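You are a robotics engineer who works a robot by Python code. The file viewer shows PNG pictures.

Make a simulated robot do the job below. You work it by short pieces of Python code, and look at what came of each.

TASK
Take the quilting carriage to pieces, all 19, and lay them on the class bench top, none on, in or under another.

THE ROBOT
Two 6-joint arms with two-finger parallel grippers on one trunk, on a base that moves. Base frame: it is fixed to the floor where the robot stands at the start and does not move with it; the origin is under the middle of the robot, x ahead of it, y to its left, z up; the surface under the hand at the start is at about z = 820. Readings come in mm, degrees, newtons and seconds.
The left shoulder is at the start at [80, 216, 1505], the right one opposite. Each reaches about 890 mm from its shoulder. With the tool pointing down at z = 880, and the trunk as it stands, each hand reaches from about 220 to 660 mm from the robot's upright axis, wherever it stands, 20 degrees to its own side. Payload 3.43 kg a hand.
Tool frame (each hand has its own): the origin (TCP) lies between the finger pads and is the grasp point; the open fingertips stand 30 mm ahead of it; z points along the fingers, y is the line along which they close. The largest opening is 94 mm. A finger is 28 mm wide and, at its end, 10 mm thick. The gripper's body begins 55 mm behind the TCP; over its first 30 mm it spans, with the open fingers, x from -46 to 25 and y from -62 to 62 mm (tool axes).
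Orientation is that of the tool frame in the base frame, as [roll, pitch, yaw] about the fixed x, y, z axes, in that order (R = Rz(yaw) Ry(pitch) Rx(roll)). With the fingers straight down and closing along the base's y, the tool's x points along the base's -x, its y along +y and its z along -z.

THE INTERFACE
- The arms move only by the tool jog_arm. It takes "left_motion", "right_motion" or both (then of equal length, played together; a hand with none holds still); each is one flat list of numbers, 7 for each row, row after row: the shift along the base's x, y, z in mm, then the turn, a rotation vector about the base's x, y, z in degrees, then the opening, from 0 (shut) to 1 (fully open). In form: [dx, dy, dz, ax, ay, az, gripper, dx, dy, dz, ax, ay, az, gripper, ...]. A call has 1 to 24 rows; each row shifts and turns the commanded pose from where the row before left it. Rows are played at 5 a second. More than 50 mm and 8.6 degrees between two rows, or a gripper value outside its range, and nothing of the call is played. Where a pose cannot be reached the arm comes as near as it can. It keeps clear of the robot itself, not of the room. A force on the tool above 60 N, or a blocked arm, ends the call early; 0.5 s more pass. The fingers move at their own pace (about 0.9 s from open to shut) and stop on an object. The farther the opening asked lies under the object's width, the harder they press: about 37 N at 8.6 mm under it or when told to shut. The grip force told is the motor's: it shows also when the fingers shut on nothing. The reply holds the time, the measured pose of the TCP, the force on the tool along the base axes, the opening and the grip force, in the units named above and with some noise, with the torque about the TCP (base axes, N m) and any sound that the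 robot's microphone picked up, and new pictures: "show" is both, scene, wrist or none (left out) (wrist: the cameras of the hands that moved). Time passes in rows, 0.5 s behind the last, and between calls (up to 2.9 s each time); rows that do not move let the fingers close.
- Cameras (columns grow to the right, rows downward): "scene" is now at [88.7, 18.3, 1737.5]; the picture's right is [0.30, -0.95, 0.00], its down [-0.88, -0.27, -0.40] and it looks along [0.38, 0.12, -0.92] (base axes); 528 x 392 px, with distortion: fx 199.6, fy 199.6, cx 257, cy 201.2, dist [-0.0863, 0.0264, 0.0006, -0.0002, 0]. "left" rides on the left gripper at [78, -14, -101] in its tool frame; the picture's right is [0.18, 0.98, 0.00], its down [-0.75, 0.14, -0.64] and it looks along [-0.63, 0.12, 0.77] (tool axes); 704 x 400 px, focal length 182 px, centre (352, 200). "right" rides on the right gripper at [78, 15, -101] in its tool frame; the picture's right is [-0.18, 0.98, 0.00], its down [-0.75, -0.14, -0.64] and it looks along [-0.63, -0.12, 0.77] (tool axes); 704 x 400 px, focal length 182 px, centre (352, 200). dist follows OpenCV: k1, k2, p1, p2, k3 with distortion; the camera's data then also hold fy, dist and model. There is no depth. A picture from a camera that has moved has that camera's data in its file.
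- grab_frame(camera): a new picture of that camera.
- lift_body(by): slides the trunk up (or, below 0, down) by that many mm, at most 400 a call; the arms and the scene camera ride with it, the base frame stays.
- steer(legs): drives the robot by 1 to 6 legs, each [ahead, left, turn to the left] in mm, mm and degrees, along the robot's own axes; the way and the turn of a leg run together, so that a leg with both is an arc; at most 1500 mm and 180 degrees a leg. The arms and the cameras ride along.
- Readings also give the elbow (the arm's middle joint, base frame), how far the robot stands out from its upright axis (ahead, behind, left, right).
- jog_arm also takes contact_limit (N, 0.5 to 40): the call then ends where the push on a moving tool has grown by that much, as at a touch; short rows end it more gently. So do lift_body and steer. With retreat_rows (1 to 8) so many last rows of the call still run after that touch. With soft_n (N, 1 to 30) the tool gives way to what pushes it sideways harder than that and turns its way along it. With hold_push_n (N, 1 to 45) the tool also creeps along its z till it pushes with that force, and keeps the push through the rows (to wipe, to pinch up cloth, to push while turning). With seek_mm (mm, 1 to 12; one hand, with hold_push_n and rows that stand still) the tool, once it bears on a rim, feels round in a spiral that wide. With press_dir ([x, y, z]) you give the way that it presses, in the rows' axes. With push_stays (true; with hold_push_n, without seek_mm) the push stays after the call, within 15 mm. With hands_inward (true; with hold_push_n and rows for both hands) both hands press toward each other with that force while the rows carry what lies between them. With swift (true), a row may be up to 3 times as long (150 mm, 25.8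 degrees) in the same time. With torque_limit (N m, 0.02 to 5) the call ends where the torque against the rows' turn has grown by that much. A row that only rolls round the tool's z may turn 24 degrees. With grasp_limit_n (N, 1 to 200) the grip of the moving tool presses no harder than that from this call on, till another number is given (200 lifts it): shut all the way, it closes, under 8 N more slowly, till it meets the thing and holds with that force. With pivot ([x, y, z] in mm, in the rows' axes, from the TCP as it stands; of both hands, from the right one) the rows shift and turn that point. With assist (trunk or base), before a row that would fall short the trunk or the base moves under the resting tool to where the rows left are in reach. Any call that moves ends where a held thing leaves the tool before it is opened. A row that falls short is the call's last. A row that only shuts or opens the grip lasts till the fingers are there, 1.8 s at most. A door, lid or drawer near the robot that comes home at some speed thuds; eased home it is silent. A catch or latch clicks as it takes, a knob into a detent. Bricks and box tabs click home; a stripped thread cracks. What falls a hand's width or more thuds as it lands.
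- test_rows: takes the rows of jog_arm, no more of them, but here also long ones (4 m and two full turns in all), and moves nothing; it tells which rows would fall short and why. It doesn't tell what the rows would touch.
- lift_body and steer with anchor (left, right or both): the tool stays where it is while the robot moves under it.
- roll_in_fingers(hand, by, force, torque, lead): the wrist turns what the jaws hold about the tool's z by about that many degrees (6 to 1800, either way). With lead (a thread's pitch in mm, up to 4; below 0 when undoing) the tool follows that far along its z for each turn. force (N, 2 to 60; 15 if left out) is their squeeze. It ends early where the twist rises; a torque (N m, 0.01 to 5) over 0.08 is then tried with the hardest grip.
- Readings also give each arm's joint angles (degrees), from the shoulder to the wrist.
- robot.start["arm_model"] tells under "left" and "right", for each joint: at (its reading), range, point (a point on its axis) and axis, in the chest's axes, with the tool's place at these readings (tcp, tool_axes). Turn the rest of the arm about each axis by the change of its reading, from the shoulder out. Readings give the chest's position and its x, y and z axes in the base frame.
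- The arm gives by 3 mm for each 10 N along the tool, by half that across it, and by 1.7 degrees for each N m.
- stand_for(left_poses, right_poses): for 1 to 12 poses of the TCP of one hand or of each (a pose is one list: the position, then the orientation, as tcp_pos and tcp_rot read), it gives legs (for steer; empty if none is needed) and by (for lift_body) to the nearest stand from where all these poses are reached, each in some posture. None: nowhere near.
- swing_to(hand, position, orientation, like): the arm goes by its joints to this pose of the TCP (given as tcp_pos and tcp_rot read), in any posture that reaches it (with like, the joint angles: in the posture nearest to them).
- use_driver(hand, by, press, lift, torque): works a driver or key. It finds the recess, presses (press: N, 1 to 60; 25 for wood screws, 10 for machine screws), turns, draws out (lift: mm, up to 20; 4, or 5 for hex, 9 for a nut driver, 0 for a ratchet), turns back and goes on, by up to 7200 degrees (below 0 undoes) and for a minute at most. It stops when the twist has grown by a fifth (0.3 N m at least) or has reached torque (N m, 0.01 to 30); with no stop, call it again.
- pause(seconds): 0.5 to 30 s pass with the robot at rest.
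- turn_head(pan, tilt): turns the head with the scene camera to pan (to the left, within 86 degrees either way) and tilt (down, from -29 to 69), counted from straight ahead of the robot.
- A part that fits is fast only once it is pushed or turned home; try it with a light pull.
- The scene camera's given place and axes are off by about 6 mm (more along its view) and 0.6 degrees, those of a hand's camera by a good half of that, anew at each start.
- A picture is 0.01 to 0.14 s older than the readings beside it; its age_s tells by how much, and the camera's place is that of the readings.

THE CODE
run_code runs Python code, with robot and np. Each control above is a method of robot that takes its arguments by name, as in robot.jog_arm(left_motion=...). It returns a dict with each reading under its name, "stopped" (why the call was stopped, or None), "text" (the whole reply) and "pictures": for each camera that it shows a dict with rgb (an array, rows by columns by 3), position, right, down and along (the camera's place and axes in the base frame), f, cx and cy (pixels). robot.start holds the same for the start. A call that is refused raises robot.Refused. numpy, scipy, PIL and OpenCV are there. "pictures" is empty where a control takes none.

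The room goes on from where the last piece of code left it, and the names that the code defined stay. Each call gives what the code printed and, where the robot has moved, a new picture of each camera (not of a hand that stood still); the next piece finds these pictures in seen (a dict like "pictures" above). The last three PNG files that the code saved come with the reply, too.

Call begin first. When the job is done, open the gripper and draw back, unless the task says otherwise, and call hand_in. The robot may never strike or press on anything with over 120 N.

Request:
begin()

```text
The code runs in /workdir/runs/start0.
time: 0.0
left_tcp_pos: [505.3, 390.5, 1064.4]
left_tcp_rot: [179.9, 0.0, 180.0]
left_ft_force: [0.7, 0.0, 0.4]
left_wrist_torque: [-0.01, 0.01, 0.01]
left_grip_width: 93.8
left_finger_force: 0.0
left_joint angles: [22.5, 19.1, 0.0, 94.9, 0.0, -114.0, -22.5]
left_elbow: [223.3, 271.5, 1173.2]
right_tcp_pos: [629.7, -113.8, 1063.8]
right_tcp_rot: [-180.0, 0.0, 180.0]
right_ft_force: [1.0, 0.5, -0.2]
right_wrist_torque: [0.0, 0.0, 0.0]
right_grip_width: 94.2
right_finger_force: 0.1
right_joint angles: [-10.4, 35.6, 0.0, 67.8, 0.0, -103.4, 10.4]
right_elbow: [319.6, -171.2, 1231.6]
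trunk travel left (down, up): [-836.0, 4.0]
robot x, y, heading: [1.2, -1.9, 0.1]
stands out: [676.0, 332.0, 453.0, 304.0]
chest position: [1.3, 1.0, 1503.9]
chest axes: [[1.0, 0.0, -0.0003], [0.0, 1.0, -0.0001], [0.0003, 0.0001, 1.0]]
head pan, tilt: [17.3, 66.6]
at 0 s; pictures: scene, right, left
```

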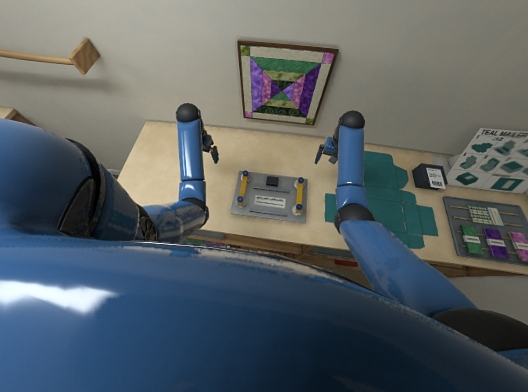

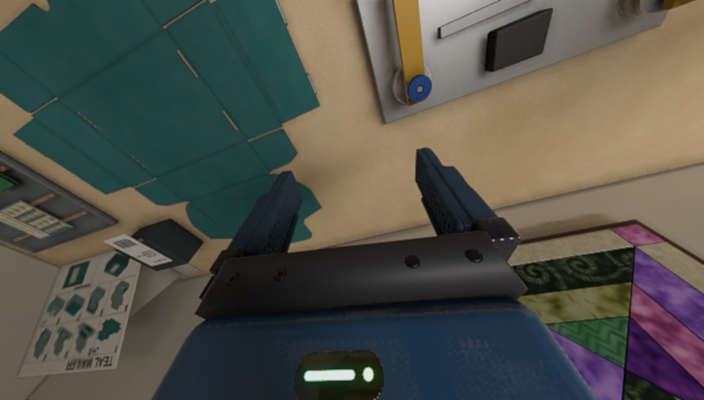

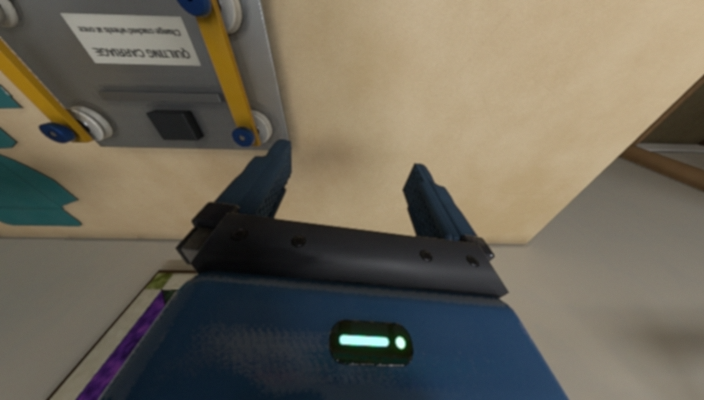

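```python
import numpy as np, cv2, pprint
from PIL import Image
s=robot.start
print(s.keys())
for k,p in s['pictures'].items():
    print(k,{a:(b if a!='rgb' else b.shape) for a,b in p.items()})
pprint.pprint(s['arm_model'])
def save(name,rgb,box=None,k=1):
    im=Image.fromarray(np.asarray(rgb).astype(np.uint8))
    if box: im=im.crop(box)
    im=im.resize((int(im.width*k),int(im.height*k)),Image.LANCZOS)
    im.save(name)
save('a.png',s['pictures']['scene']['rgb'],(210,150,330,240),8)
save('b.png',s['pictures']['left']['rgb'],(0,0,320,180),4)
save('c.png',s['pictures']['right']['rgb'],(340,0,704,150),3.5)
```

```text
dict_keys(['stopped', 'text', 'time', 'left_tcp_pos', 'left_tcp_rot', 'left_ft_force', 'left_wrist_torque', 'left_grip_width', 'left_finger_force', 'left_joint angles', 'left_elbow', 'right_tcp_pos', 'right_tcp_rot', 'right_ft_force', 'right_wrist_torque', 'right_grip_width', 'right_finger_force', 'right_joint angles', 'right_elbow', 'trunk travel left (down, up)', 'robot x, y, heading', 'stands out', 'chest position', 'chest axes', 'head pan, tilt', 'pictures', 'arm_model'])
scene {'position': array([  88.7,   18.3, 1737.5]), 'right': array([ 0.2978, -0.9546,  0.    ]), 'down': array([-0.8762, -0.2733, -0.397 ]), 'along': array([ 0.3789,  0.1182, -0.9178]), 'f': 199.6, 'cx': 257.0, 'cy': 201.2, 'fy': 199.6, 'dist': array([-0.0863,  0.0264,  0.0006, -0.0002,  0.    ]), 'model': 'radial', 'age_s': 0.081, 'rgb': (392, 528, 3)}
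right {'position': array([ 552.4, -100. , 1164.6]), 'right': array([1.850e-01, 9.827e-01, 6.000e-04]), 'down': array([ 0.7539, -0.1424,  0.6414]), 'along': array([ 0.6304, -0.1182, -0.7672]), 'f': 181.8, 'cx': 352.0, 'cy': 200.0, 'age_s': 0.071, 'rgb': (400, 704, 3)}
left {'position': array([ 428.6,  375.7, 1164.7]), 'right': array([-1.835e-01,  9.830e-01, -4.000e-04]), 'down': array([0.7539, 0.141 , 0.6418]), 'along': array([ 0.6309,  0.1175, -0.7669]), 'f': 181.8, 'cx': 352.0, 'cy': 200.0, 'age_s': 0.095, 'rgb': (400, 704, 3)}
{'left': {'at': [22.47, 19.12, 0.0, 94.86, 0.0, -113.97, -22.47],
          'axis': [[-0.0003, -0.0001, 1.0],
                   [0.3822, -0.9241, 0.0],
                   [0.0, 0.0, 0.0],
                   [0.3822, -0.9241, 0.0],
                   [-0.8442, -0.3492, -0.4066],
                   [0.3822, -0.9241, 0.0],
                   [-0.0003, -0.0001, 1.0]],
          'point': [[79.6, 215.5, 102.1],
                    [79.6, 215.5, 0.2],
                    [112.5, 229.2, -102.5],
                    [221.7, 274.3, -330.0],
                    [321.4, 315.5, -322.5],
                    [503.7, 390.9, -234.7],
                    [503.7, 390.9, -304.7]],
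          'range': [[-107.0, 107.0],
                    [-66.0, 124.0],
                    [0.0, 0.0],
                    [2.0, 147.0],
                    [-164.0, 164.0],
                    [-115.0, 115.0],
                    [-172.0, 172.0]],
          'slides': [False, False, False, False, False, False, False],
          'tcp': [503.7, 391.0, -439.7],
          'tool_axes': [[-1.0, 0.0, -0.0003],
                        [0.0, 1.0, 0.0001],
                        [0.0003, 0.0001, -1.0]]},
 'right': {'at': [-10.43, 35.63, 0.0, 67.82, -0.01, -103.45, 10.42],
           'axis': [[0.0003, 0.0001, -1.0],
                    [0.181, -0.9835, 0.0],
                    [0.0, 0.0, 0.0],
                    [0.181, -0.9835, 0.0],
                    [0.9564, 0.176, 0.2329],
                    [0.1809, -0.9835, 0.0001],
                    [0.0004, 0.0, -1.0]],
           'point': [[79.6, -215.7, 102.1],
                     [79.6, -215.7, 0.2],
                     [141.9, -204.3, -88.1],
                     [316.9, -172.1, -272.8],
                     [422.6, -152.6, -285.1],
                     [629.1, -114.6, -234.8],
                     [629.1, -114.6, -304.8]],
           'range': [[-107.0, 107.0],
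                     [-66.0, 124.0],
                     [0.0, 0.0],
                     [2.0, 147.0],
                     [-164.0, 164.0],
                     [-115.0, 115.0],
                     [-172.0, 172.0]],
           'slides': [False, False, False, False, False, False, False],
           'tcp': [629.2, -114.6, -439.8],
           'tool_axes': [[-1.0, -0.0001, -0.0004],
                         [-0.0001, 1.0, 0.0],
                         [0.0004, 0.0, -1.0]]}}
at 0 s; pictures: a.png, b.png, c.png
```

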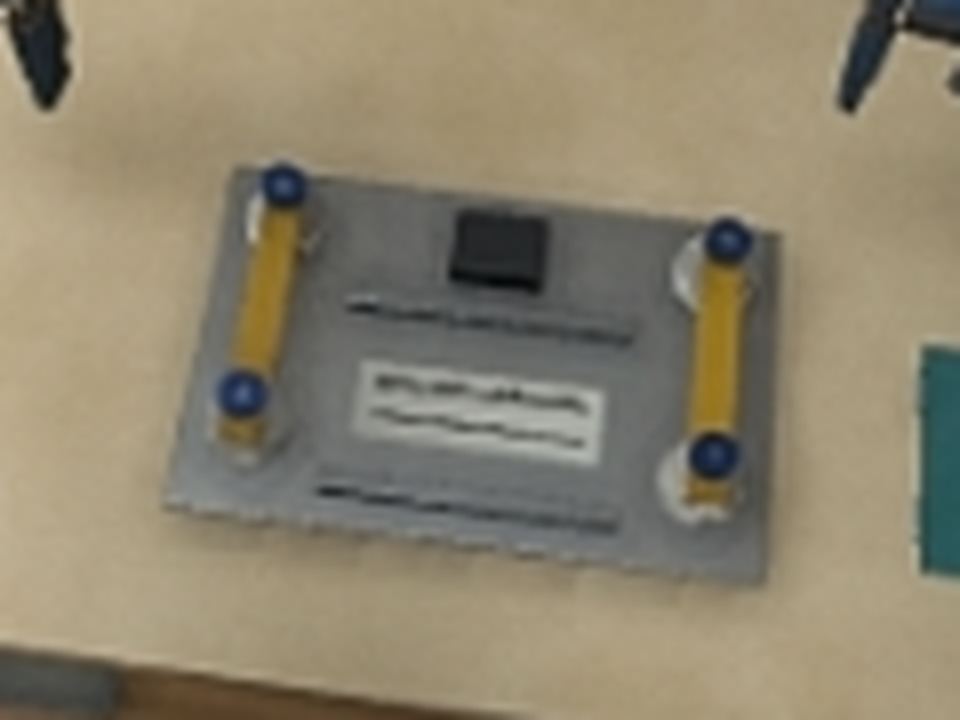

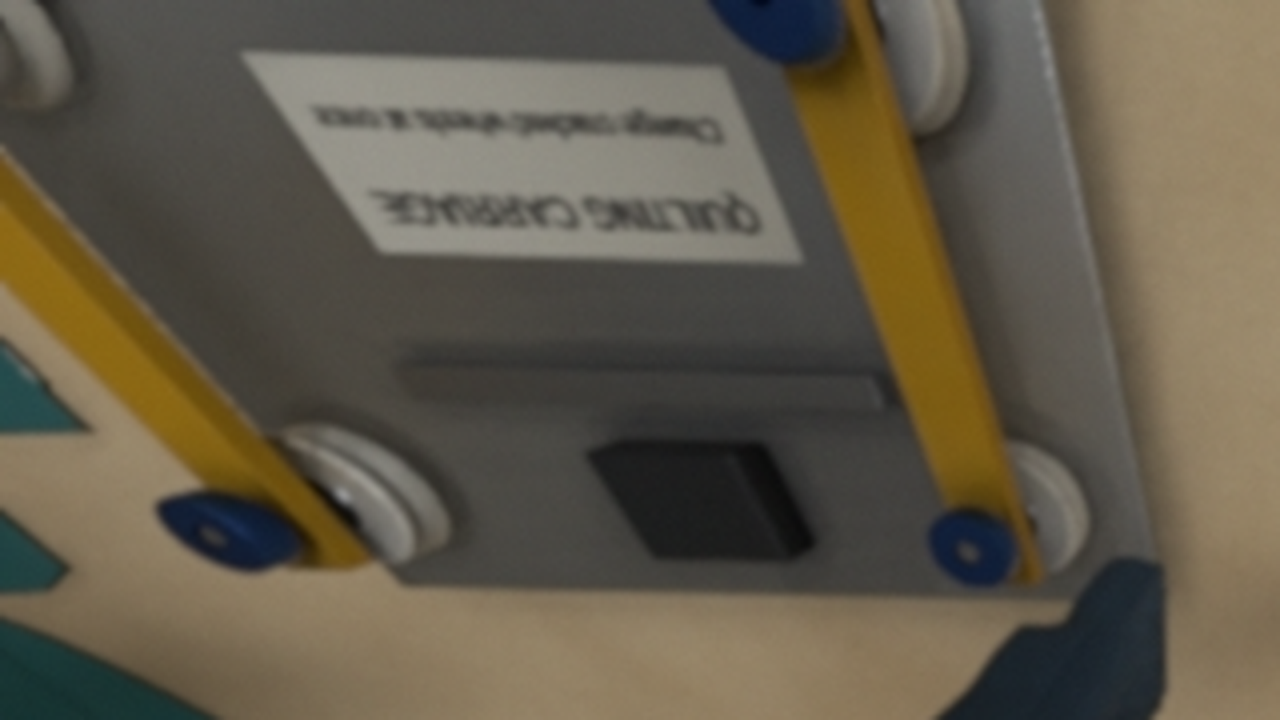

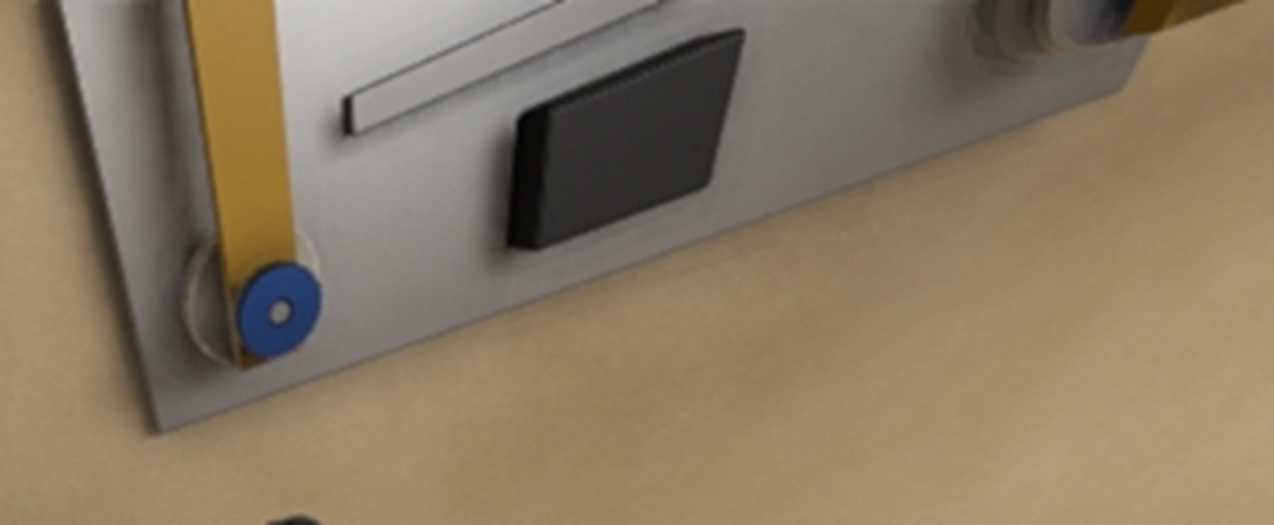

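```python
from scipy.spatial.transform import Rotation as Rot
def ray(p,u,v):
    x=(u-p['cx'])/p['f']; y=(v-p['cy'])/p.get('fy',p['f'])
    if 'dist' in p and p['dist'] is not None:
        K=np.array([[p['f'],0,p['cx']],[0,p.get('fy',p['f']),p['cy']],[0,0,1.]])
        x,y=cv2.undistortPoints(np.array([[[u,v]]],float),K,np.array(p['dist'],float))[0,0]
    d=np.array(p['right'])*x+np.array(p['down'])*y+np.array(p['along'])
    return np.array(p['position'],float),d/np.linalg.norm(d)
def onz(p,u,v,z):
    o,d=ray(p,u,v); return o+d*(z-o[2])/d[2]
def proj(p,X):
    X=np.atleast_2d(np.array(X,float))-p['position']
    c=np.stack([X@p['right'],X@p['down'],X@p['along']],1)
    if 'dist' in p:
        K=np.array([[p['f'],0,p['cx']],[0,p.get('fy',p['f']),p['cy']],[0,0,1.]])
        return cv2.projectPoints(c,np.zeros(3),np.zeros(3),K,np.array(p['dist'],float))[0][:,0].squeeze()
    return np.stack([c[:,0]/c[:,2]*p['f']+p['cx'],c[:,1]/c[:,2]*p['f']+p['cy']],1).squeeze()
def tri(obs):
    A=np.zeros((3,3));b=np.zeros(3);L=[]
    for p,u,v in obs:
        o,d=ray(p,u,v);M=np.eye(3)-np.outer(d,d);A+=M;b+=M@o;L.append((o,M))
    X=np.linalg.solve(A,b)
    return X,[float(np.linalg.norm(M@(X-o))) for o,M in L]
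np.set_printoptions(precision=1,suppress=True)
P=s['pictures']
sc=lambda x,y:(P['scene'],210+x/8,150+y/8)
lf=lambda x,y:(P['left'],x/4,y/4)
rt=lambda x,y:(P['right'],340+x/3.5,y/3.5)
print('nut FR',tri([sc(729,240),lf(213,536),rt(281,312)]))
print('nut FL',tri([sc(283,185),lf(968,551)]))
print('plate FR',tri([sc(783,232),rt(160,433)]))
for n,q in dict(FL=(283,185),NL=(241,393),FR=(729,240),NR=(714,455)).items(): print(n,onz(*sc(*q),880))
for q in [(235,168),(783,232),(765,580),(163,505)]: print(onz(*sc(*q),830))
for q in [(146,121),(100,215),(528,275),(330,195),(362,152),(325,220),(437,235),(400,165),(230,238)]: print(q,onz(P['scene'],*q,820))
r=robot.turn_head(pan=0,tilt=45); save('a.png',r['pictures']['scene']['rgb'],None,2.5)
r=robot.turn_head(pan=45,tilt=50); save('b.png',r['pictures']['scene']['rgb'],None,2.5)
r=robot.turn_head(pan=-35,tilt=50); save('c.png',r['pictures']['scene']['rgb'],None,2.5)
```

```text
nut FR (array([603.1, -33.5, 904.4]), [9.993545449466465, 3.2712707780830486, 9.414386765665697])
nut FL (array([565.7, 227.7, 887.7]), [1.1157593814833744, 1.1157593814833133])
plate FR (array([646.3, -71.3, 867.9]), [8.498994993081789, 8.498994993081865])
FL [571.3 229.7 880. ]
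NL [429.2 207.7 880. ]
FR [616.4 -45.2 880. ]
NR [473.7 -67.  880. ]
[602.5 276.7 830. ]
[663.9 -81.6 830. ]
[ 426.8 -118.8  830. ]
[365.  239.4 830. ]
(146, 121) [787.7 974.5 820. ]
(100, 215) [156.7 876.9 820. ]
(528, 275) [  486.9 -1152.1   820. ]
(330, 195) [ 612.4 -211.2  820. ]
(362, 152) [ 944.9 -351.3  820. ]
(325, 220) [ 470.9 -208.8  820. ]
(437, 235) [ 559.2 -765.8  820. ]
(400, 165) [ 925.2 -574.6  820. ]
(230, 238) [251.8 200.9 820. ]
at 5 s; pictures: scene, a.png, b.png, c.png
```

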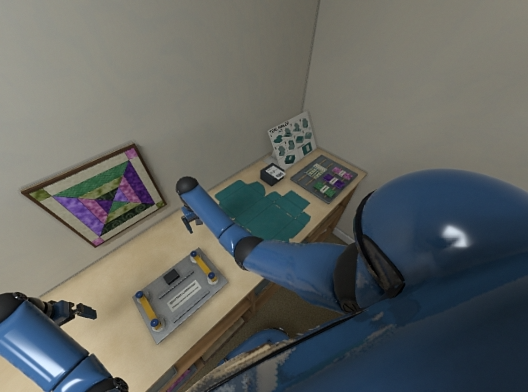

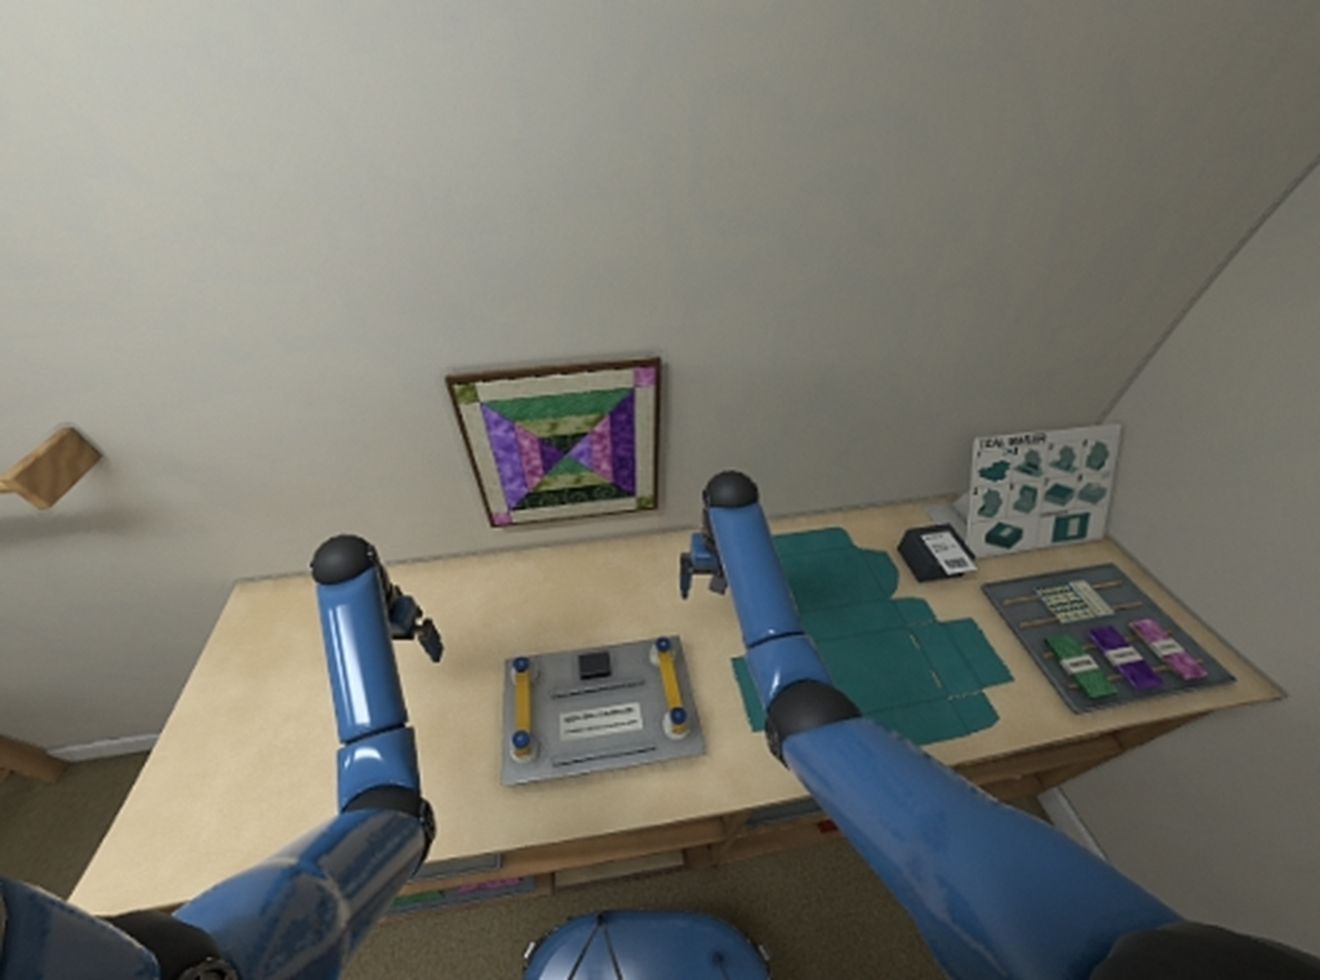

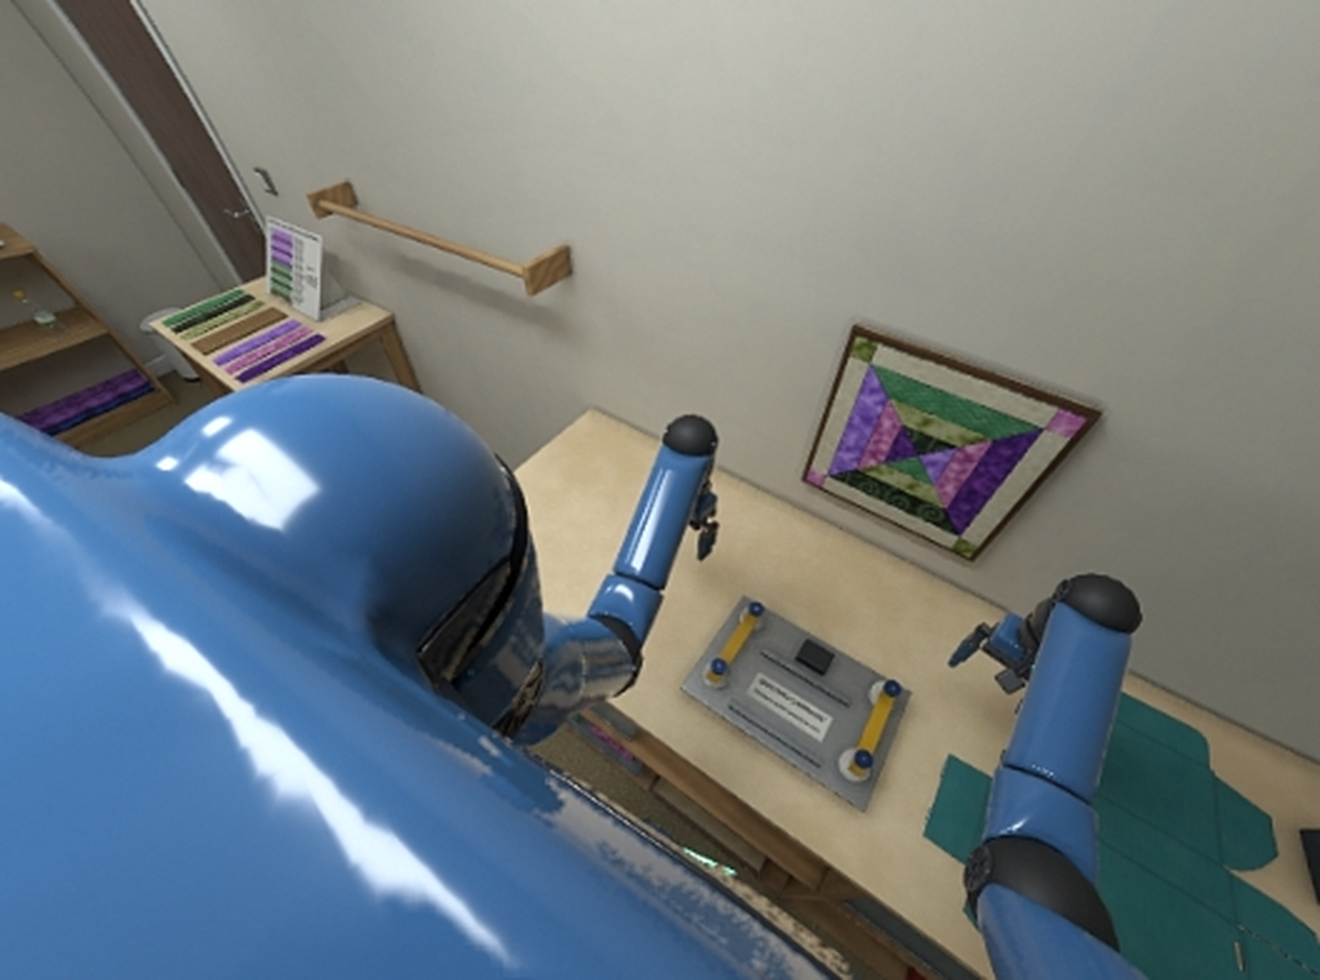

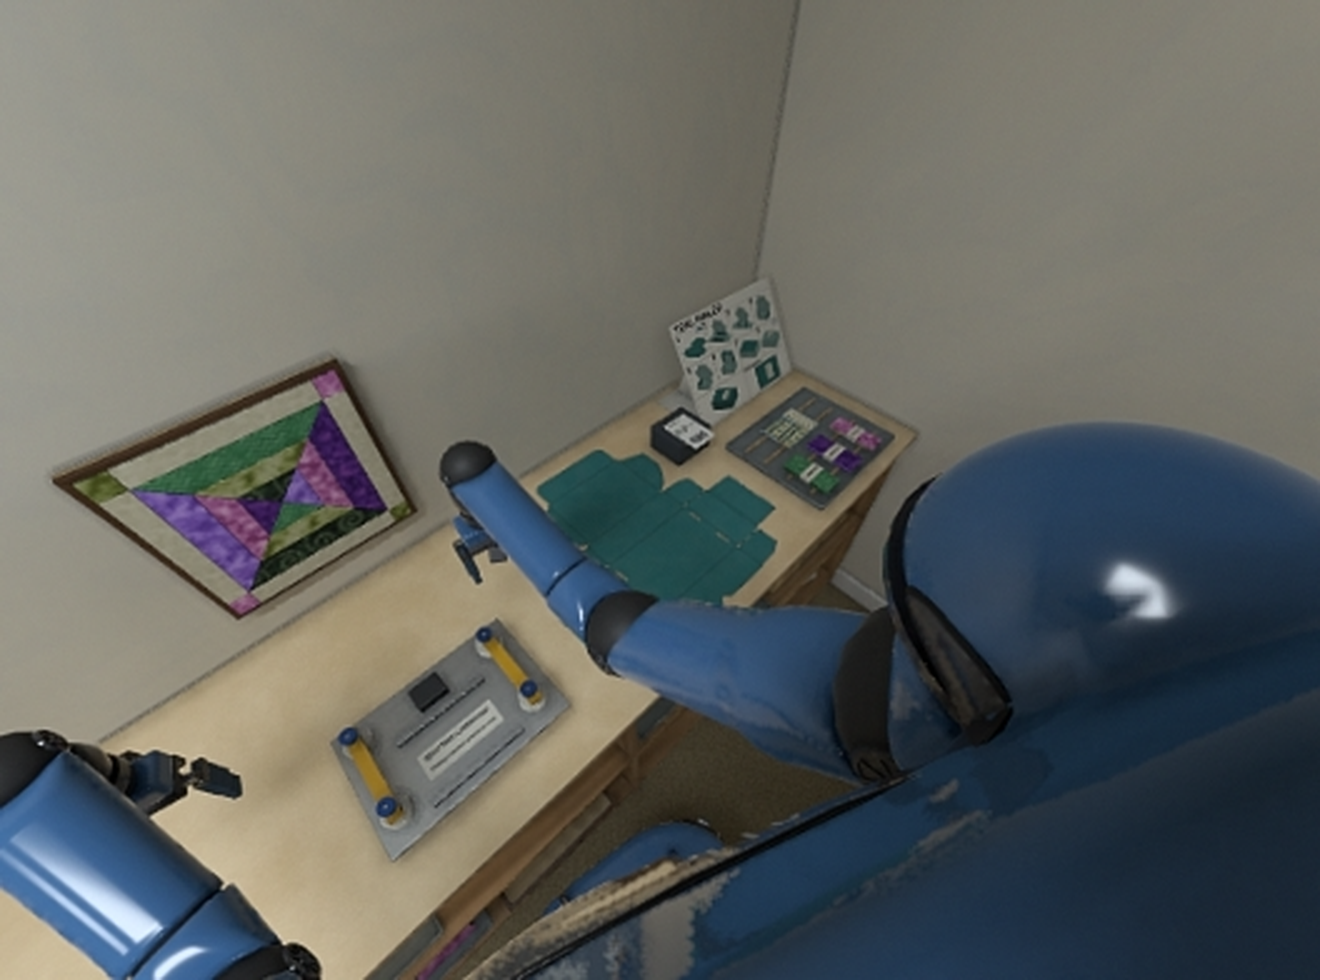

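```python
S={'r':r}
G={'left':1.0,'right':1.0}
def upd(r):
    S['r']=r; return r
def pose(h,r=None):
    r=r or S['r']
    return np.array(r[h+'_tcp_pos'],float),Rot.from_euler('xyz',r[h+'_tcp_rot'],degrees=True)
R0=Rot.from_euler('xyz',[180,0,180],degrees=True)
def ori(yaw=0,tilt=0):
    # yaw about z; tilt>0: fingers lean forward (away from the camera side)
    return Rot.from_euler('z',yaw,degrees=True)*Rot.from_euler('y',-tilt,degrees=True)*R0
def rep(h,r=None):
    r=r or S['r']
    print(h,'pos',r[h+'_tcp_pos'],'rot',r[h+'_tcp_rot'],'F',r[h+'_ft_force'],'T',r[h+'_wrist_torque'],'w',r[h+'_grip_width'],'ff',r[h+'_finger_force'],'| stop:',r['stopped'])
    extra=[l for l in r['text'].split('\n') if not any(l.startswith(k) for k in ('time','left_','right_','trunk','robot x','stands','chest','head pan'))]
    if extra: print('   ',' / '.join(extra))
def rows_for(h,pos=None,R=None,g=None,step=30,astep=7,n=None):
    p,Q=pose(h)
    d=np.zeros(3) if pos is None else np.array(pos,float)-p
    a=np.zeros(3) if R is None else (R*Q.inv()).as_rotvec(degrees=True)
    n=n or max(1,int(np.ceil(max(np.linalg.norm(d)/step,np.linalg.norm(a)/astep))))
    g=G[h] if g is None else g
    return [list(d/n)+list(a/n)+[g] for i in range(n)]
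def play(h,rows,**kw):
    for i in range(0,len(rows),24):
        r=upd(robot.jog_arm(**{h+'_motion':[float(x) for row in rows[i:i+24] for x in row]},**kw))
        G[h]=rows[min(i+23,len(rows)-1)][6]
        if r['stopped']: break
    return r
def goto(h,pos=None,R=None,g=None,step=30,astep=7,quiet=False,**kw):
    rows=rows_for(h,pos,R,g,step,astep)
    r=play(h,rows,**kw)
    if not quiet or r['stopped']: rep(h)
    return r
def test(h,pos=None,R=None):
    rows=rows_for(h,pos,R,n=8)
    r=robot.test_rows(**{h+'_motion':[float(x) for row in rows for x in row]})
    print(r['text'])
def grab(c):
    r=robot.grab_frame(camera=c); p=r['pictures'][c]
    if c!='scene': p['tcp']=pose(c, r if c+'_tcp_pos' in r else None)
    return p
upd(robot.turn_head(pan=10,tilt=52))
print(ori(0,40).as_matrix())
test('right',[540,-60,970],ori(0,0))
goto('right',[540,-60,975],ori(0,0))
print(S['r']['text'])
p=grab('right'); V=[p]; save('a.png',p['rgb'],None,2)
```

```text
[[-0.8  0.   0.6]
 [ 0.   1.   0. ]
 [-0.6  0.  -0.8]]
every row is in reach
right pos [540.6, -59.8, 977.3] rot [-180.0, 0.0, 180.0] F [-0.1, 0.5, -0.2] T [-0.01, 0.03, -0.03] w 94.2 ff 0.0 | stop: None
    right joints allow a turn about the tool's z of: [150.0, -190.0]
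time: 7.8
left_tcp_pos: [505.1, 390.3, 1064.7]
left_tcp_rot: [179.9, 0.0, 180.0]
left_ft_force: [-0.4, -0.6, 0.2]
left_wrist_torque: [0.0, 0.01, 0.04]
left_grip_width: 93.8
left_finger_force: 0.1
left_joint angles: [22.5, 19.1, 0.0, 94.9, 0.0, -114.0, -22.5]
left_elbow: [223.3, 271.5, 1173.2]
right_tcp_pos: [540.6, -59.8, 977.3]
right_tcp_rot: [-180.0, 0.0, 180.0]
right_ft_force: [-0.1, 0.5, -0.2]
right_wrist_torque: [-0.01, 0.03, -0.03]
right_grip_width: 94.2
right_finger_force: 0.0
right_joint angles: [-18.6, 21.2, 0.0, 75.7, 0.0, -97.0, 18.6]
right_elbow: [238.1, -164.6, 1181.1]
right joints allow a turn about the tool's z of: [150.0, -190.0]
trunk travel left (down, up): [-836.0, 4.0]
robot x, y, heading: [1.2, -1.9, 0.1]
stands out: [589.0, 332.0, 453.0, 304.0]
chest position: [1.2, 0.9, 1503.9]
chest axes: [[1.0, 0.0, -0.0002], [0.0, 1.0, 0.0], [0.0002, 0.0, 1.0]]
head pan, tilt: [9.9, 52.1]
at 8 s; pictures: scene, right, a.png
```

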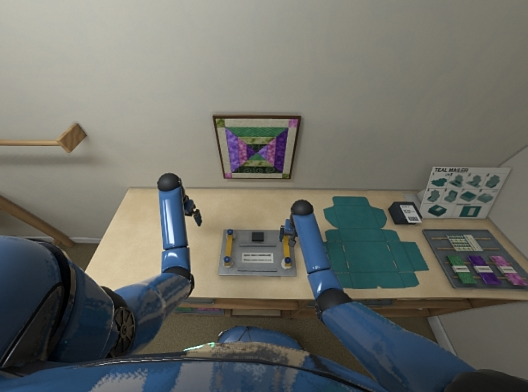

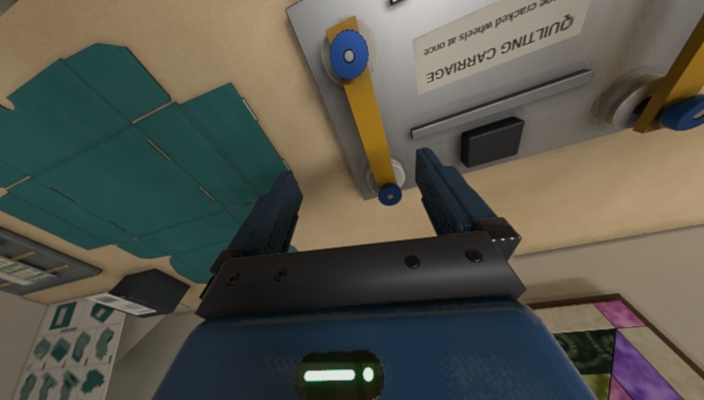

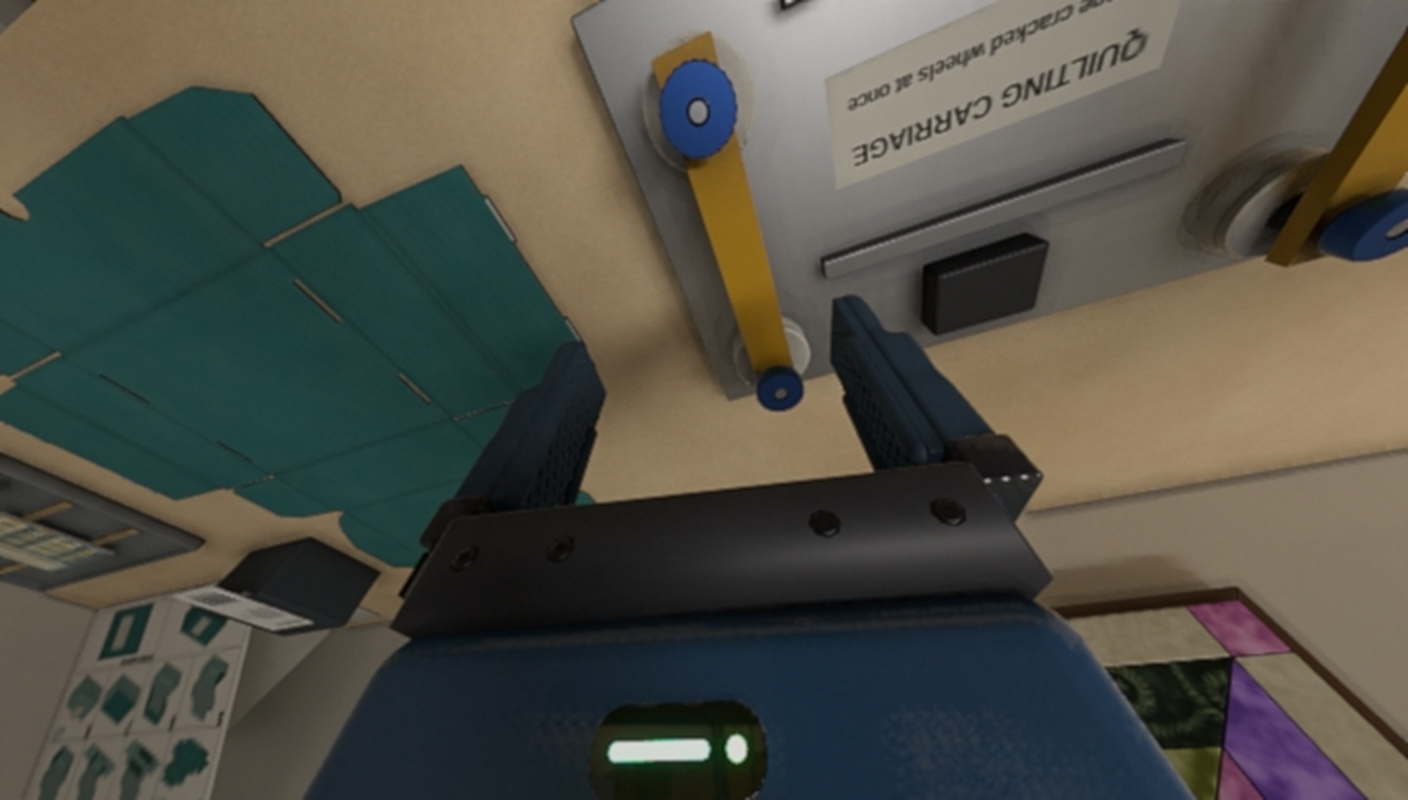

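```python
print(tri([(V[0],349.5,55.5),(P['scene'],210+714/8,150+455/8)]))
print(tri([(V[0],390.3,196.5),rt(281,312)]))
goto('right',[540,-190,975],ori(0,0),g=0.0)
V.append(grab('right'))
test('right',[520,-190,900],ori(0,40))
goto('right',[520,-190,900],ori(0,40))
p=grab('right'); V.append(p); save('a.png',p['rgb'],None,2)
print(p['position'])
```

```text
(array([464.6, -56.3, 903.7]), [8.564423851413151, 8.564423851413176])
(array([605.5, -25.2, 909. ]), [0.26847167210774825, 0.268471672107725])
right pos [538.9, -193.3, 973.0] rot [-180.0, 0.1, -179.9] F [0.1, 0.0, 0.3] T [-0.02, 0.03, 0.0] w 0.3 ff 25.7 | stop: None
    right joints allow a turn about the tool's z of: [170.0, -170.0]
every row is in reach
right pos [519.1, -186.8, 901.6] rot [-179.8, 39.9, -179.8] F [0.1, 1.1, -0.5] T [0.0, 0.0, 0.0] w 0.3 ff 25.9 | stop: None
    right joints allow a turn about the tool's z of: [160.0, -180.0]
[ 396.7 -172.2  928. ]
at 11 s; pictures: scene, right, a.png
```

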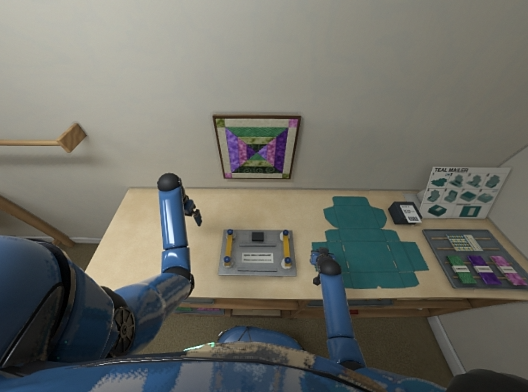

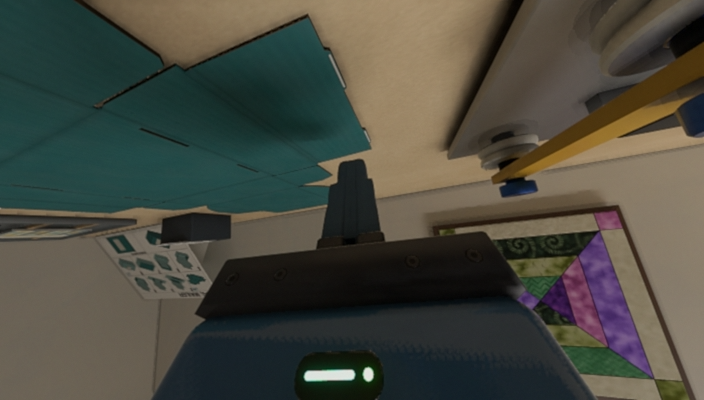

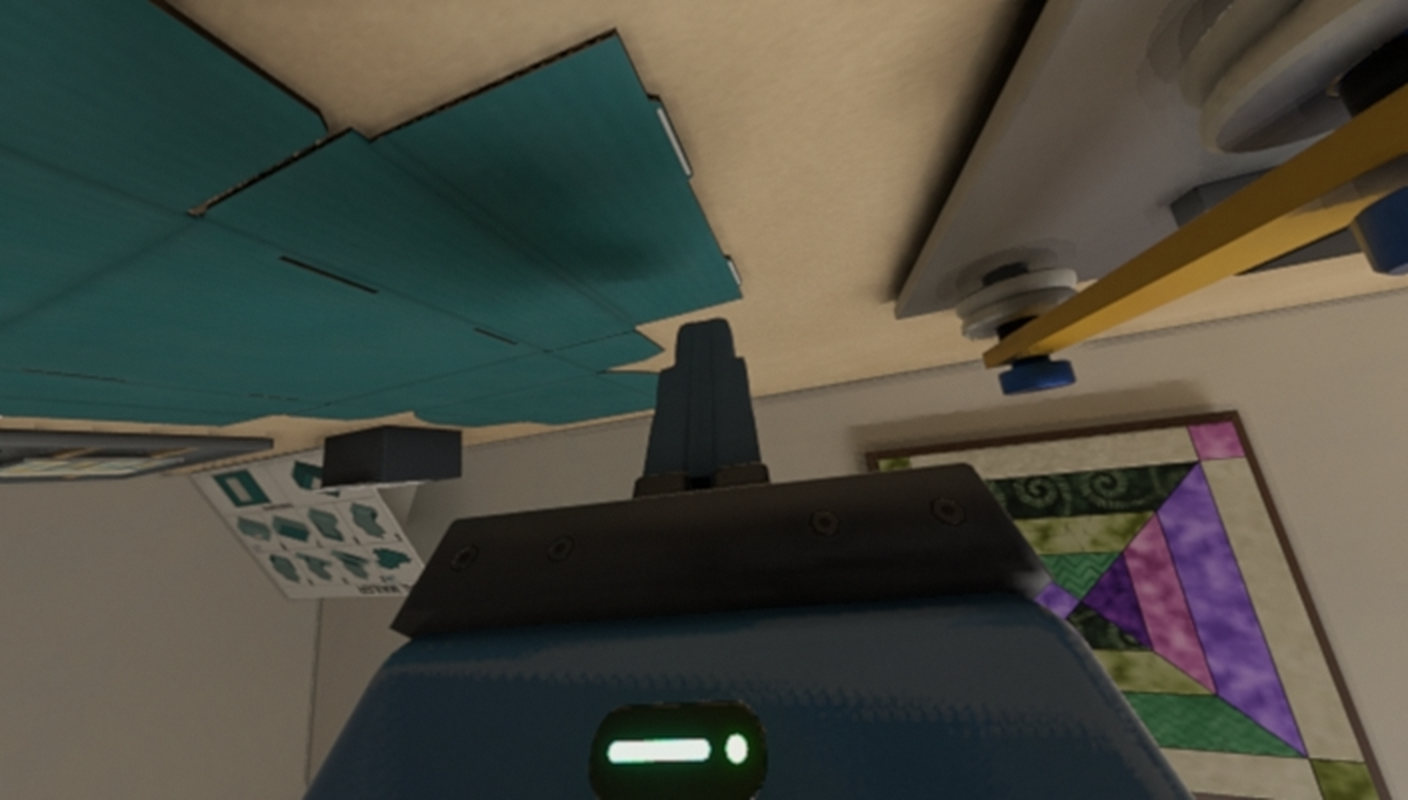

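```python
def view(p,X,half=50,size=700,up=(0,0,1),marks=None):
    # upright virtual view of point X, +-half mm wide
    X=np.array(X,float);o=np.array(p['position'],float);a=X-o;D=np.linalg.norm(a);a/=D
    up=np.array(up,float)
    if abs(a@up)>0.97: up=np.array([1.,0,0])
    rr=np.cross(a,up);rr/=np.linalg.norm(rr);dd=np.cross(a,rr)
    t=(np.arange(size)-size/2+.5)/(size/2)*half
    U,W=np.meshgrid(t,t)
    Q=X+U[...,None]*rr+W[...,None]*dd
    uv=proj(p,Q.reshape(-1,3)).reshape(size,size,2).astype(np.float32)
    im=cv2.remap(np.asarray(p['rgb']).astype(np.uint8),uv[...,0],uv[...,1],cv2.INTER_CUBIC)
    if marks is not None:
        for m in marks:
            v=np.array(m,float)-o; v=v*D/(v@a)
            cv2.circle(im,(int(size/2+v@rr/half*size/2),int(size/2+v@dd/half*size/2)),2,(255,0,0),-1)
    return im
def bright(im,gam=0.65):
    return (255*(im/255.)**gam).astype(np.uint8)
upd(robot.pause(seconds=0.5)); rep('right')
goto('right',[510,-175,885],ori(35,40))
upd(robot.pause(seconds=0.5)); rep('right')
p=grab('right'); V.append(p); print(p['position'])
save('a.png',p['rgb'],None,2)
save('b.png',np.hstack([bright(view(p,[463,-52,870],55)),bright(view(p,[605,-25,870],55))]))
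```

```text
right pos [519.0, -186.8, 901.4] rot [-179.9, 39.9, -179.9] F [0.1, 0.7, 1.1] T [0.0, 0.01, -0.01] w 0.3 ff 26.2 | stop: None
right pos [510.9, -174.9, 884.2] rot [179.5, 40.0, -145.2] F [0.4, 0.7, 0.6] T [-0.01, -0.01, 0.01] w 0.3 ff 25.7 | stop: None
    right joints allow a turn about the tool's z of: [220.0, -110.0]
right pos [510.9, -175.0, 884.2] rot [179.6, 39.8, -145.4] F [0.2, -0.1, 0.2] T [-0.01, -0.01, 0.0] w 0.3 ff 25.5 | stop: None
[ 400.9 -235.1  911.5]
at 13 s; pictures: scene, right, a.png, b.png
```

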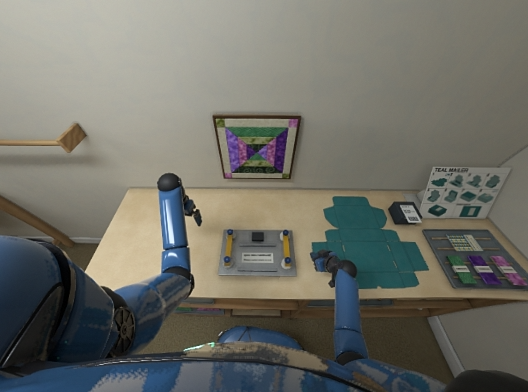

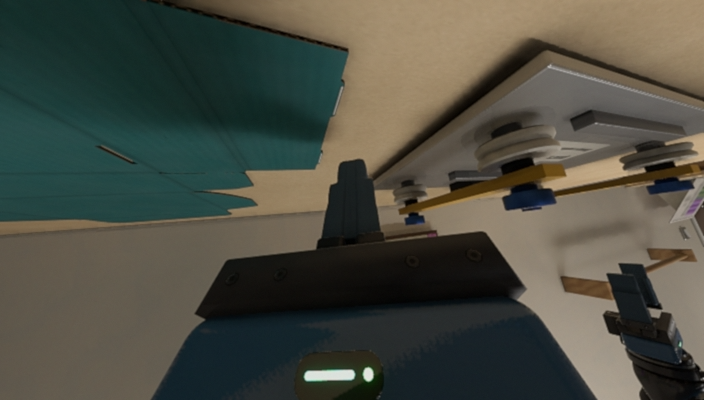

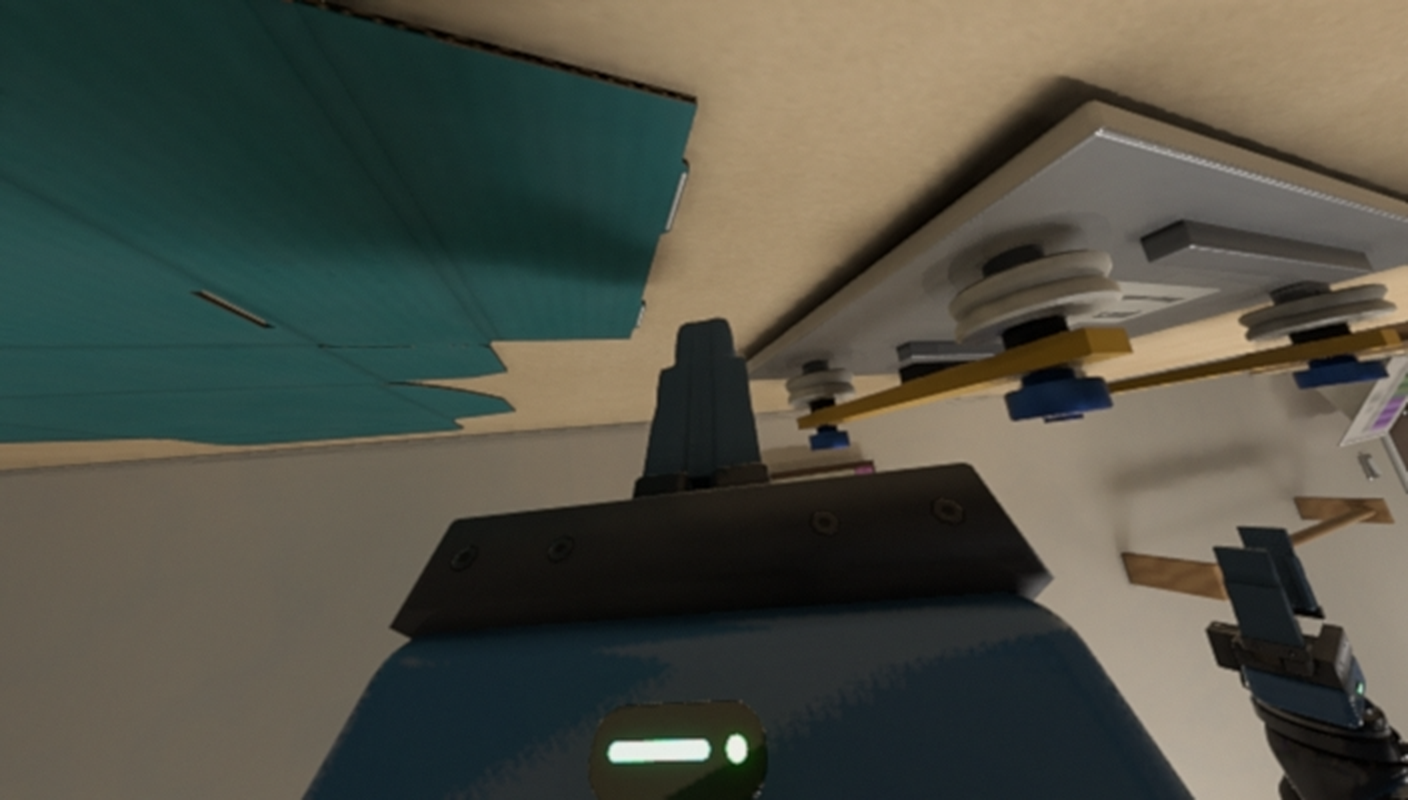

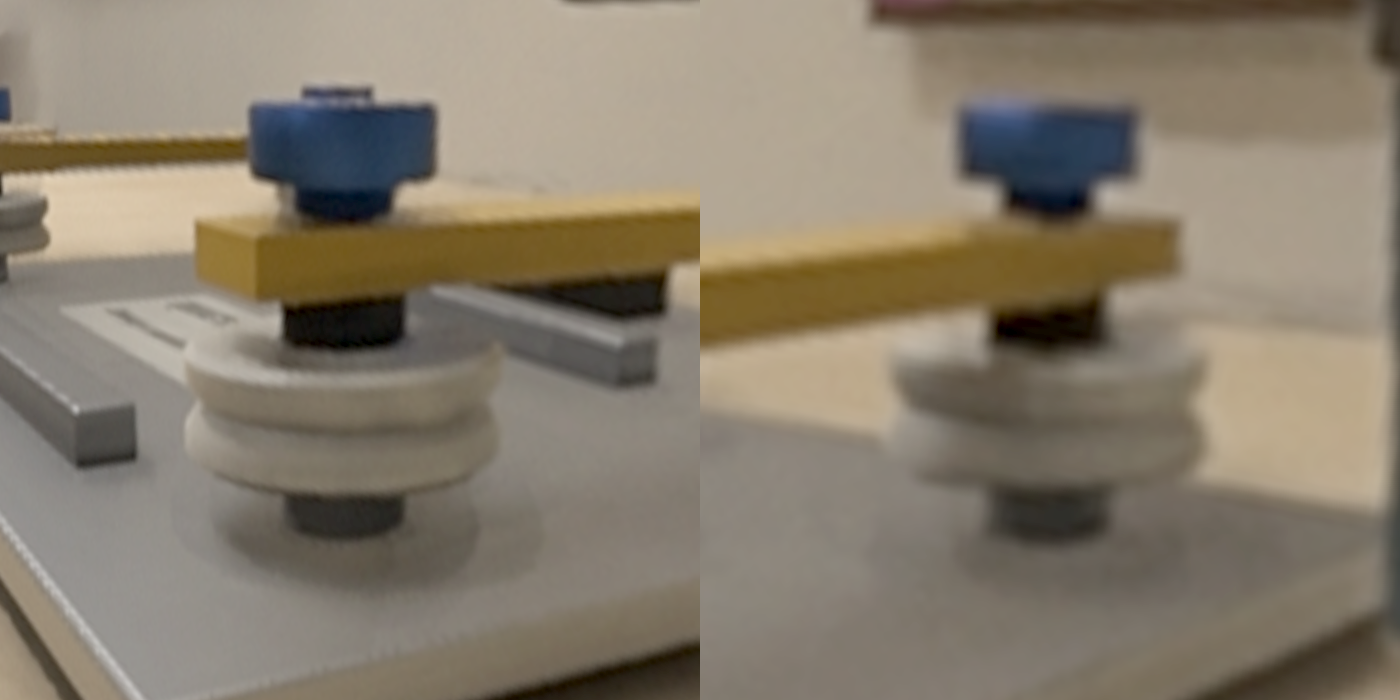

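```python
import time
def fine(h,pos,R=None,tol=0.6,it=3,**kw):
    for i in range(it):
        p,Q=pose(h)
        e=np.linalg.norm(np.array(pos)-p); ea=0 if R is None else np.degrees((R*Q.inv()).magnitude())
        if e<tol and ea<0.3: break
        rows=rows_for(h,pos,R,**kw); rows+= [[0]*6+[rows[-1][6]]]*1
        r=play(h,rows)
        if r['stopped']: rep(h); break
    return S['r']
def snap(h):
    upd(robot.pause(seconds=0.5)); return grab(h)
goto('right',[520,-175,975],ori(0,0),g=1.0)
CR=[]
for pos,yaw in [([500,-50,965],0),([465,-50,965],60),([465,-50,965],120),([465,-50,965],-60),([465,-50,965],-120),([520,-40,1000],-90),([520,-40,1000],90),([560,-30,965],0)]:
    if CR and abs(yaw-lastyaw)>170: goto('right',None,ori((yaw+lastyaw)/2,0),quiet=True)
    lastyaw=yaw
    goto('right',pos,ori(yaw,0),quiet=True); CR.append(snap('right')); rep('right')
save('a.png',np.vstack([np.hstack([c['rgb'] for c in CR[i:i+2]]) for i in range(0,8,2)]))
```

```text
right pos [520.2, -175.0, 974.8] rot [-179.9, 0.0, -179.8] F [-0.4, 0.1, 0.1] T [0.02, -0.01, 0.01] w 94.0 ff 0.0 | stop: None
    right joints allow a turn about the tool's z of: [160.0, -170.0]
right pos [501.1, -49.3, 965.9] rot [-179.8, 0.1, -179.8] F [-0.7, 0.2, 0.1] T [0.0, -0.01, 0.03] w 94.0 ff 0.0 | stop: None
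right pos [464.2, -50.1, 962.4] rot [179.9, -0.1, -120.6] F [0.3, -0.5, 0.8] T [-0.01, 0.0, 0.0] w 94.0 ff 0.1 | stop: None
right pos [463.2, -50.9, 966.5] rot [179.8, 0.3, -60.0] F [-0.5, 0.2, -1.1] T [0.02, 0.02, -0.02] w 94.0 ff 0.0 | stop: None
right pos [466.4, -49.6, 964.5] rot [-179.8, 0.4, 119.8] F [-0.7, 0.0, -1.6] T [-0.01, 0.04, 0.02] w 94.0 ff 0.1 | stop: None
right pos [462.6, -50.9, 967.2] rot [-180.0, -0.2, 60.3] F [-0.4, 0.0, 0.4] T [0.02, -0.03, -0.01] w 94.0 ff 0.0 | stop: None
right pos [521.7, -38.9, 998.1] rot [-179.9, -0.3, 89.9] F [-0.1, 0.0, -0.1] T [0.01, 0.01, -0.03] w 94.0 ff 0.1 | stop: None
right pos [520.6, -39.6, 1000.8] rot [-179.8, 0.0, -89.8] F [-0.2, -0.8, 0.2] T [0.0, 0.02, 0.03] w 94.0 ff 0.0 | stop: None
right pos [558.6, -29.3, 965.2] rot [180.0, -0.1, 179.8] F [-0.2, 0.1, -0.4] T [-0.02, -0.03, 0.01] w 94.0 ff 0.0 | stop: None
at 44 s; pictures: scene, right, a.png
```

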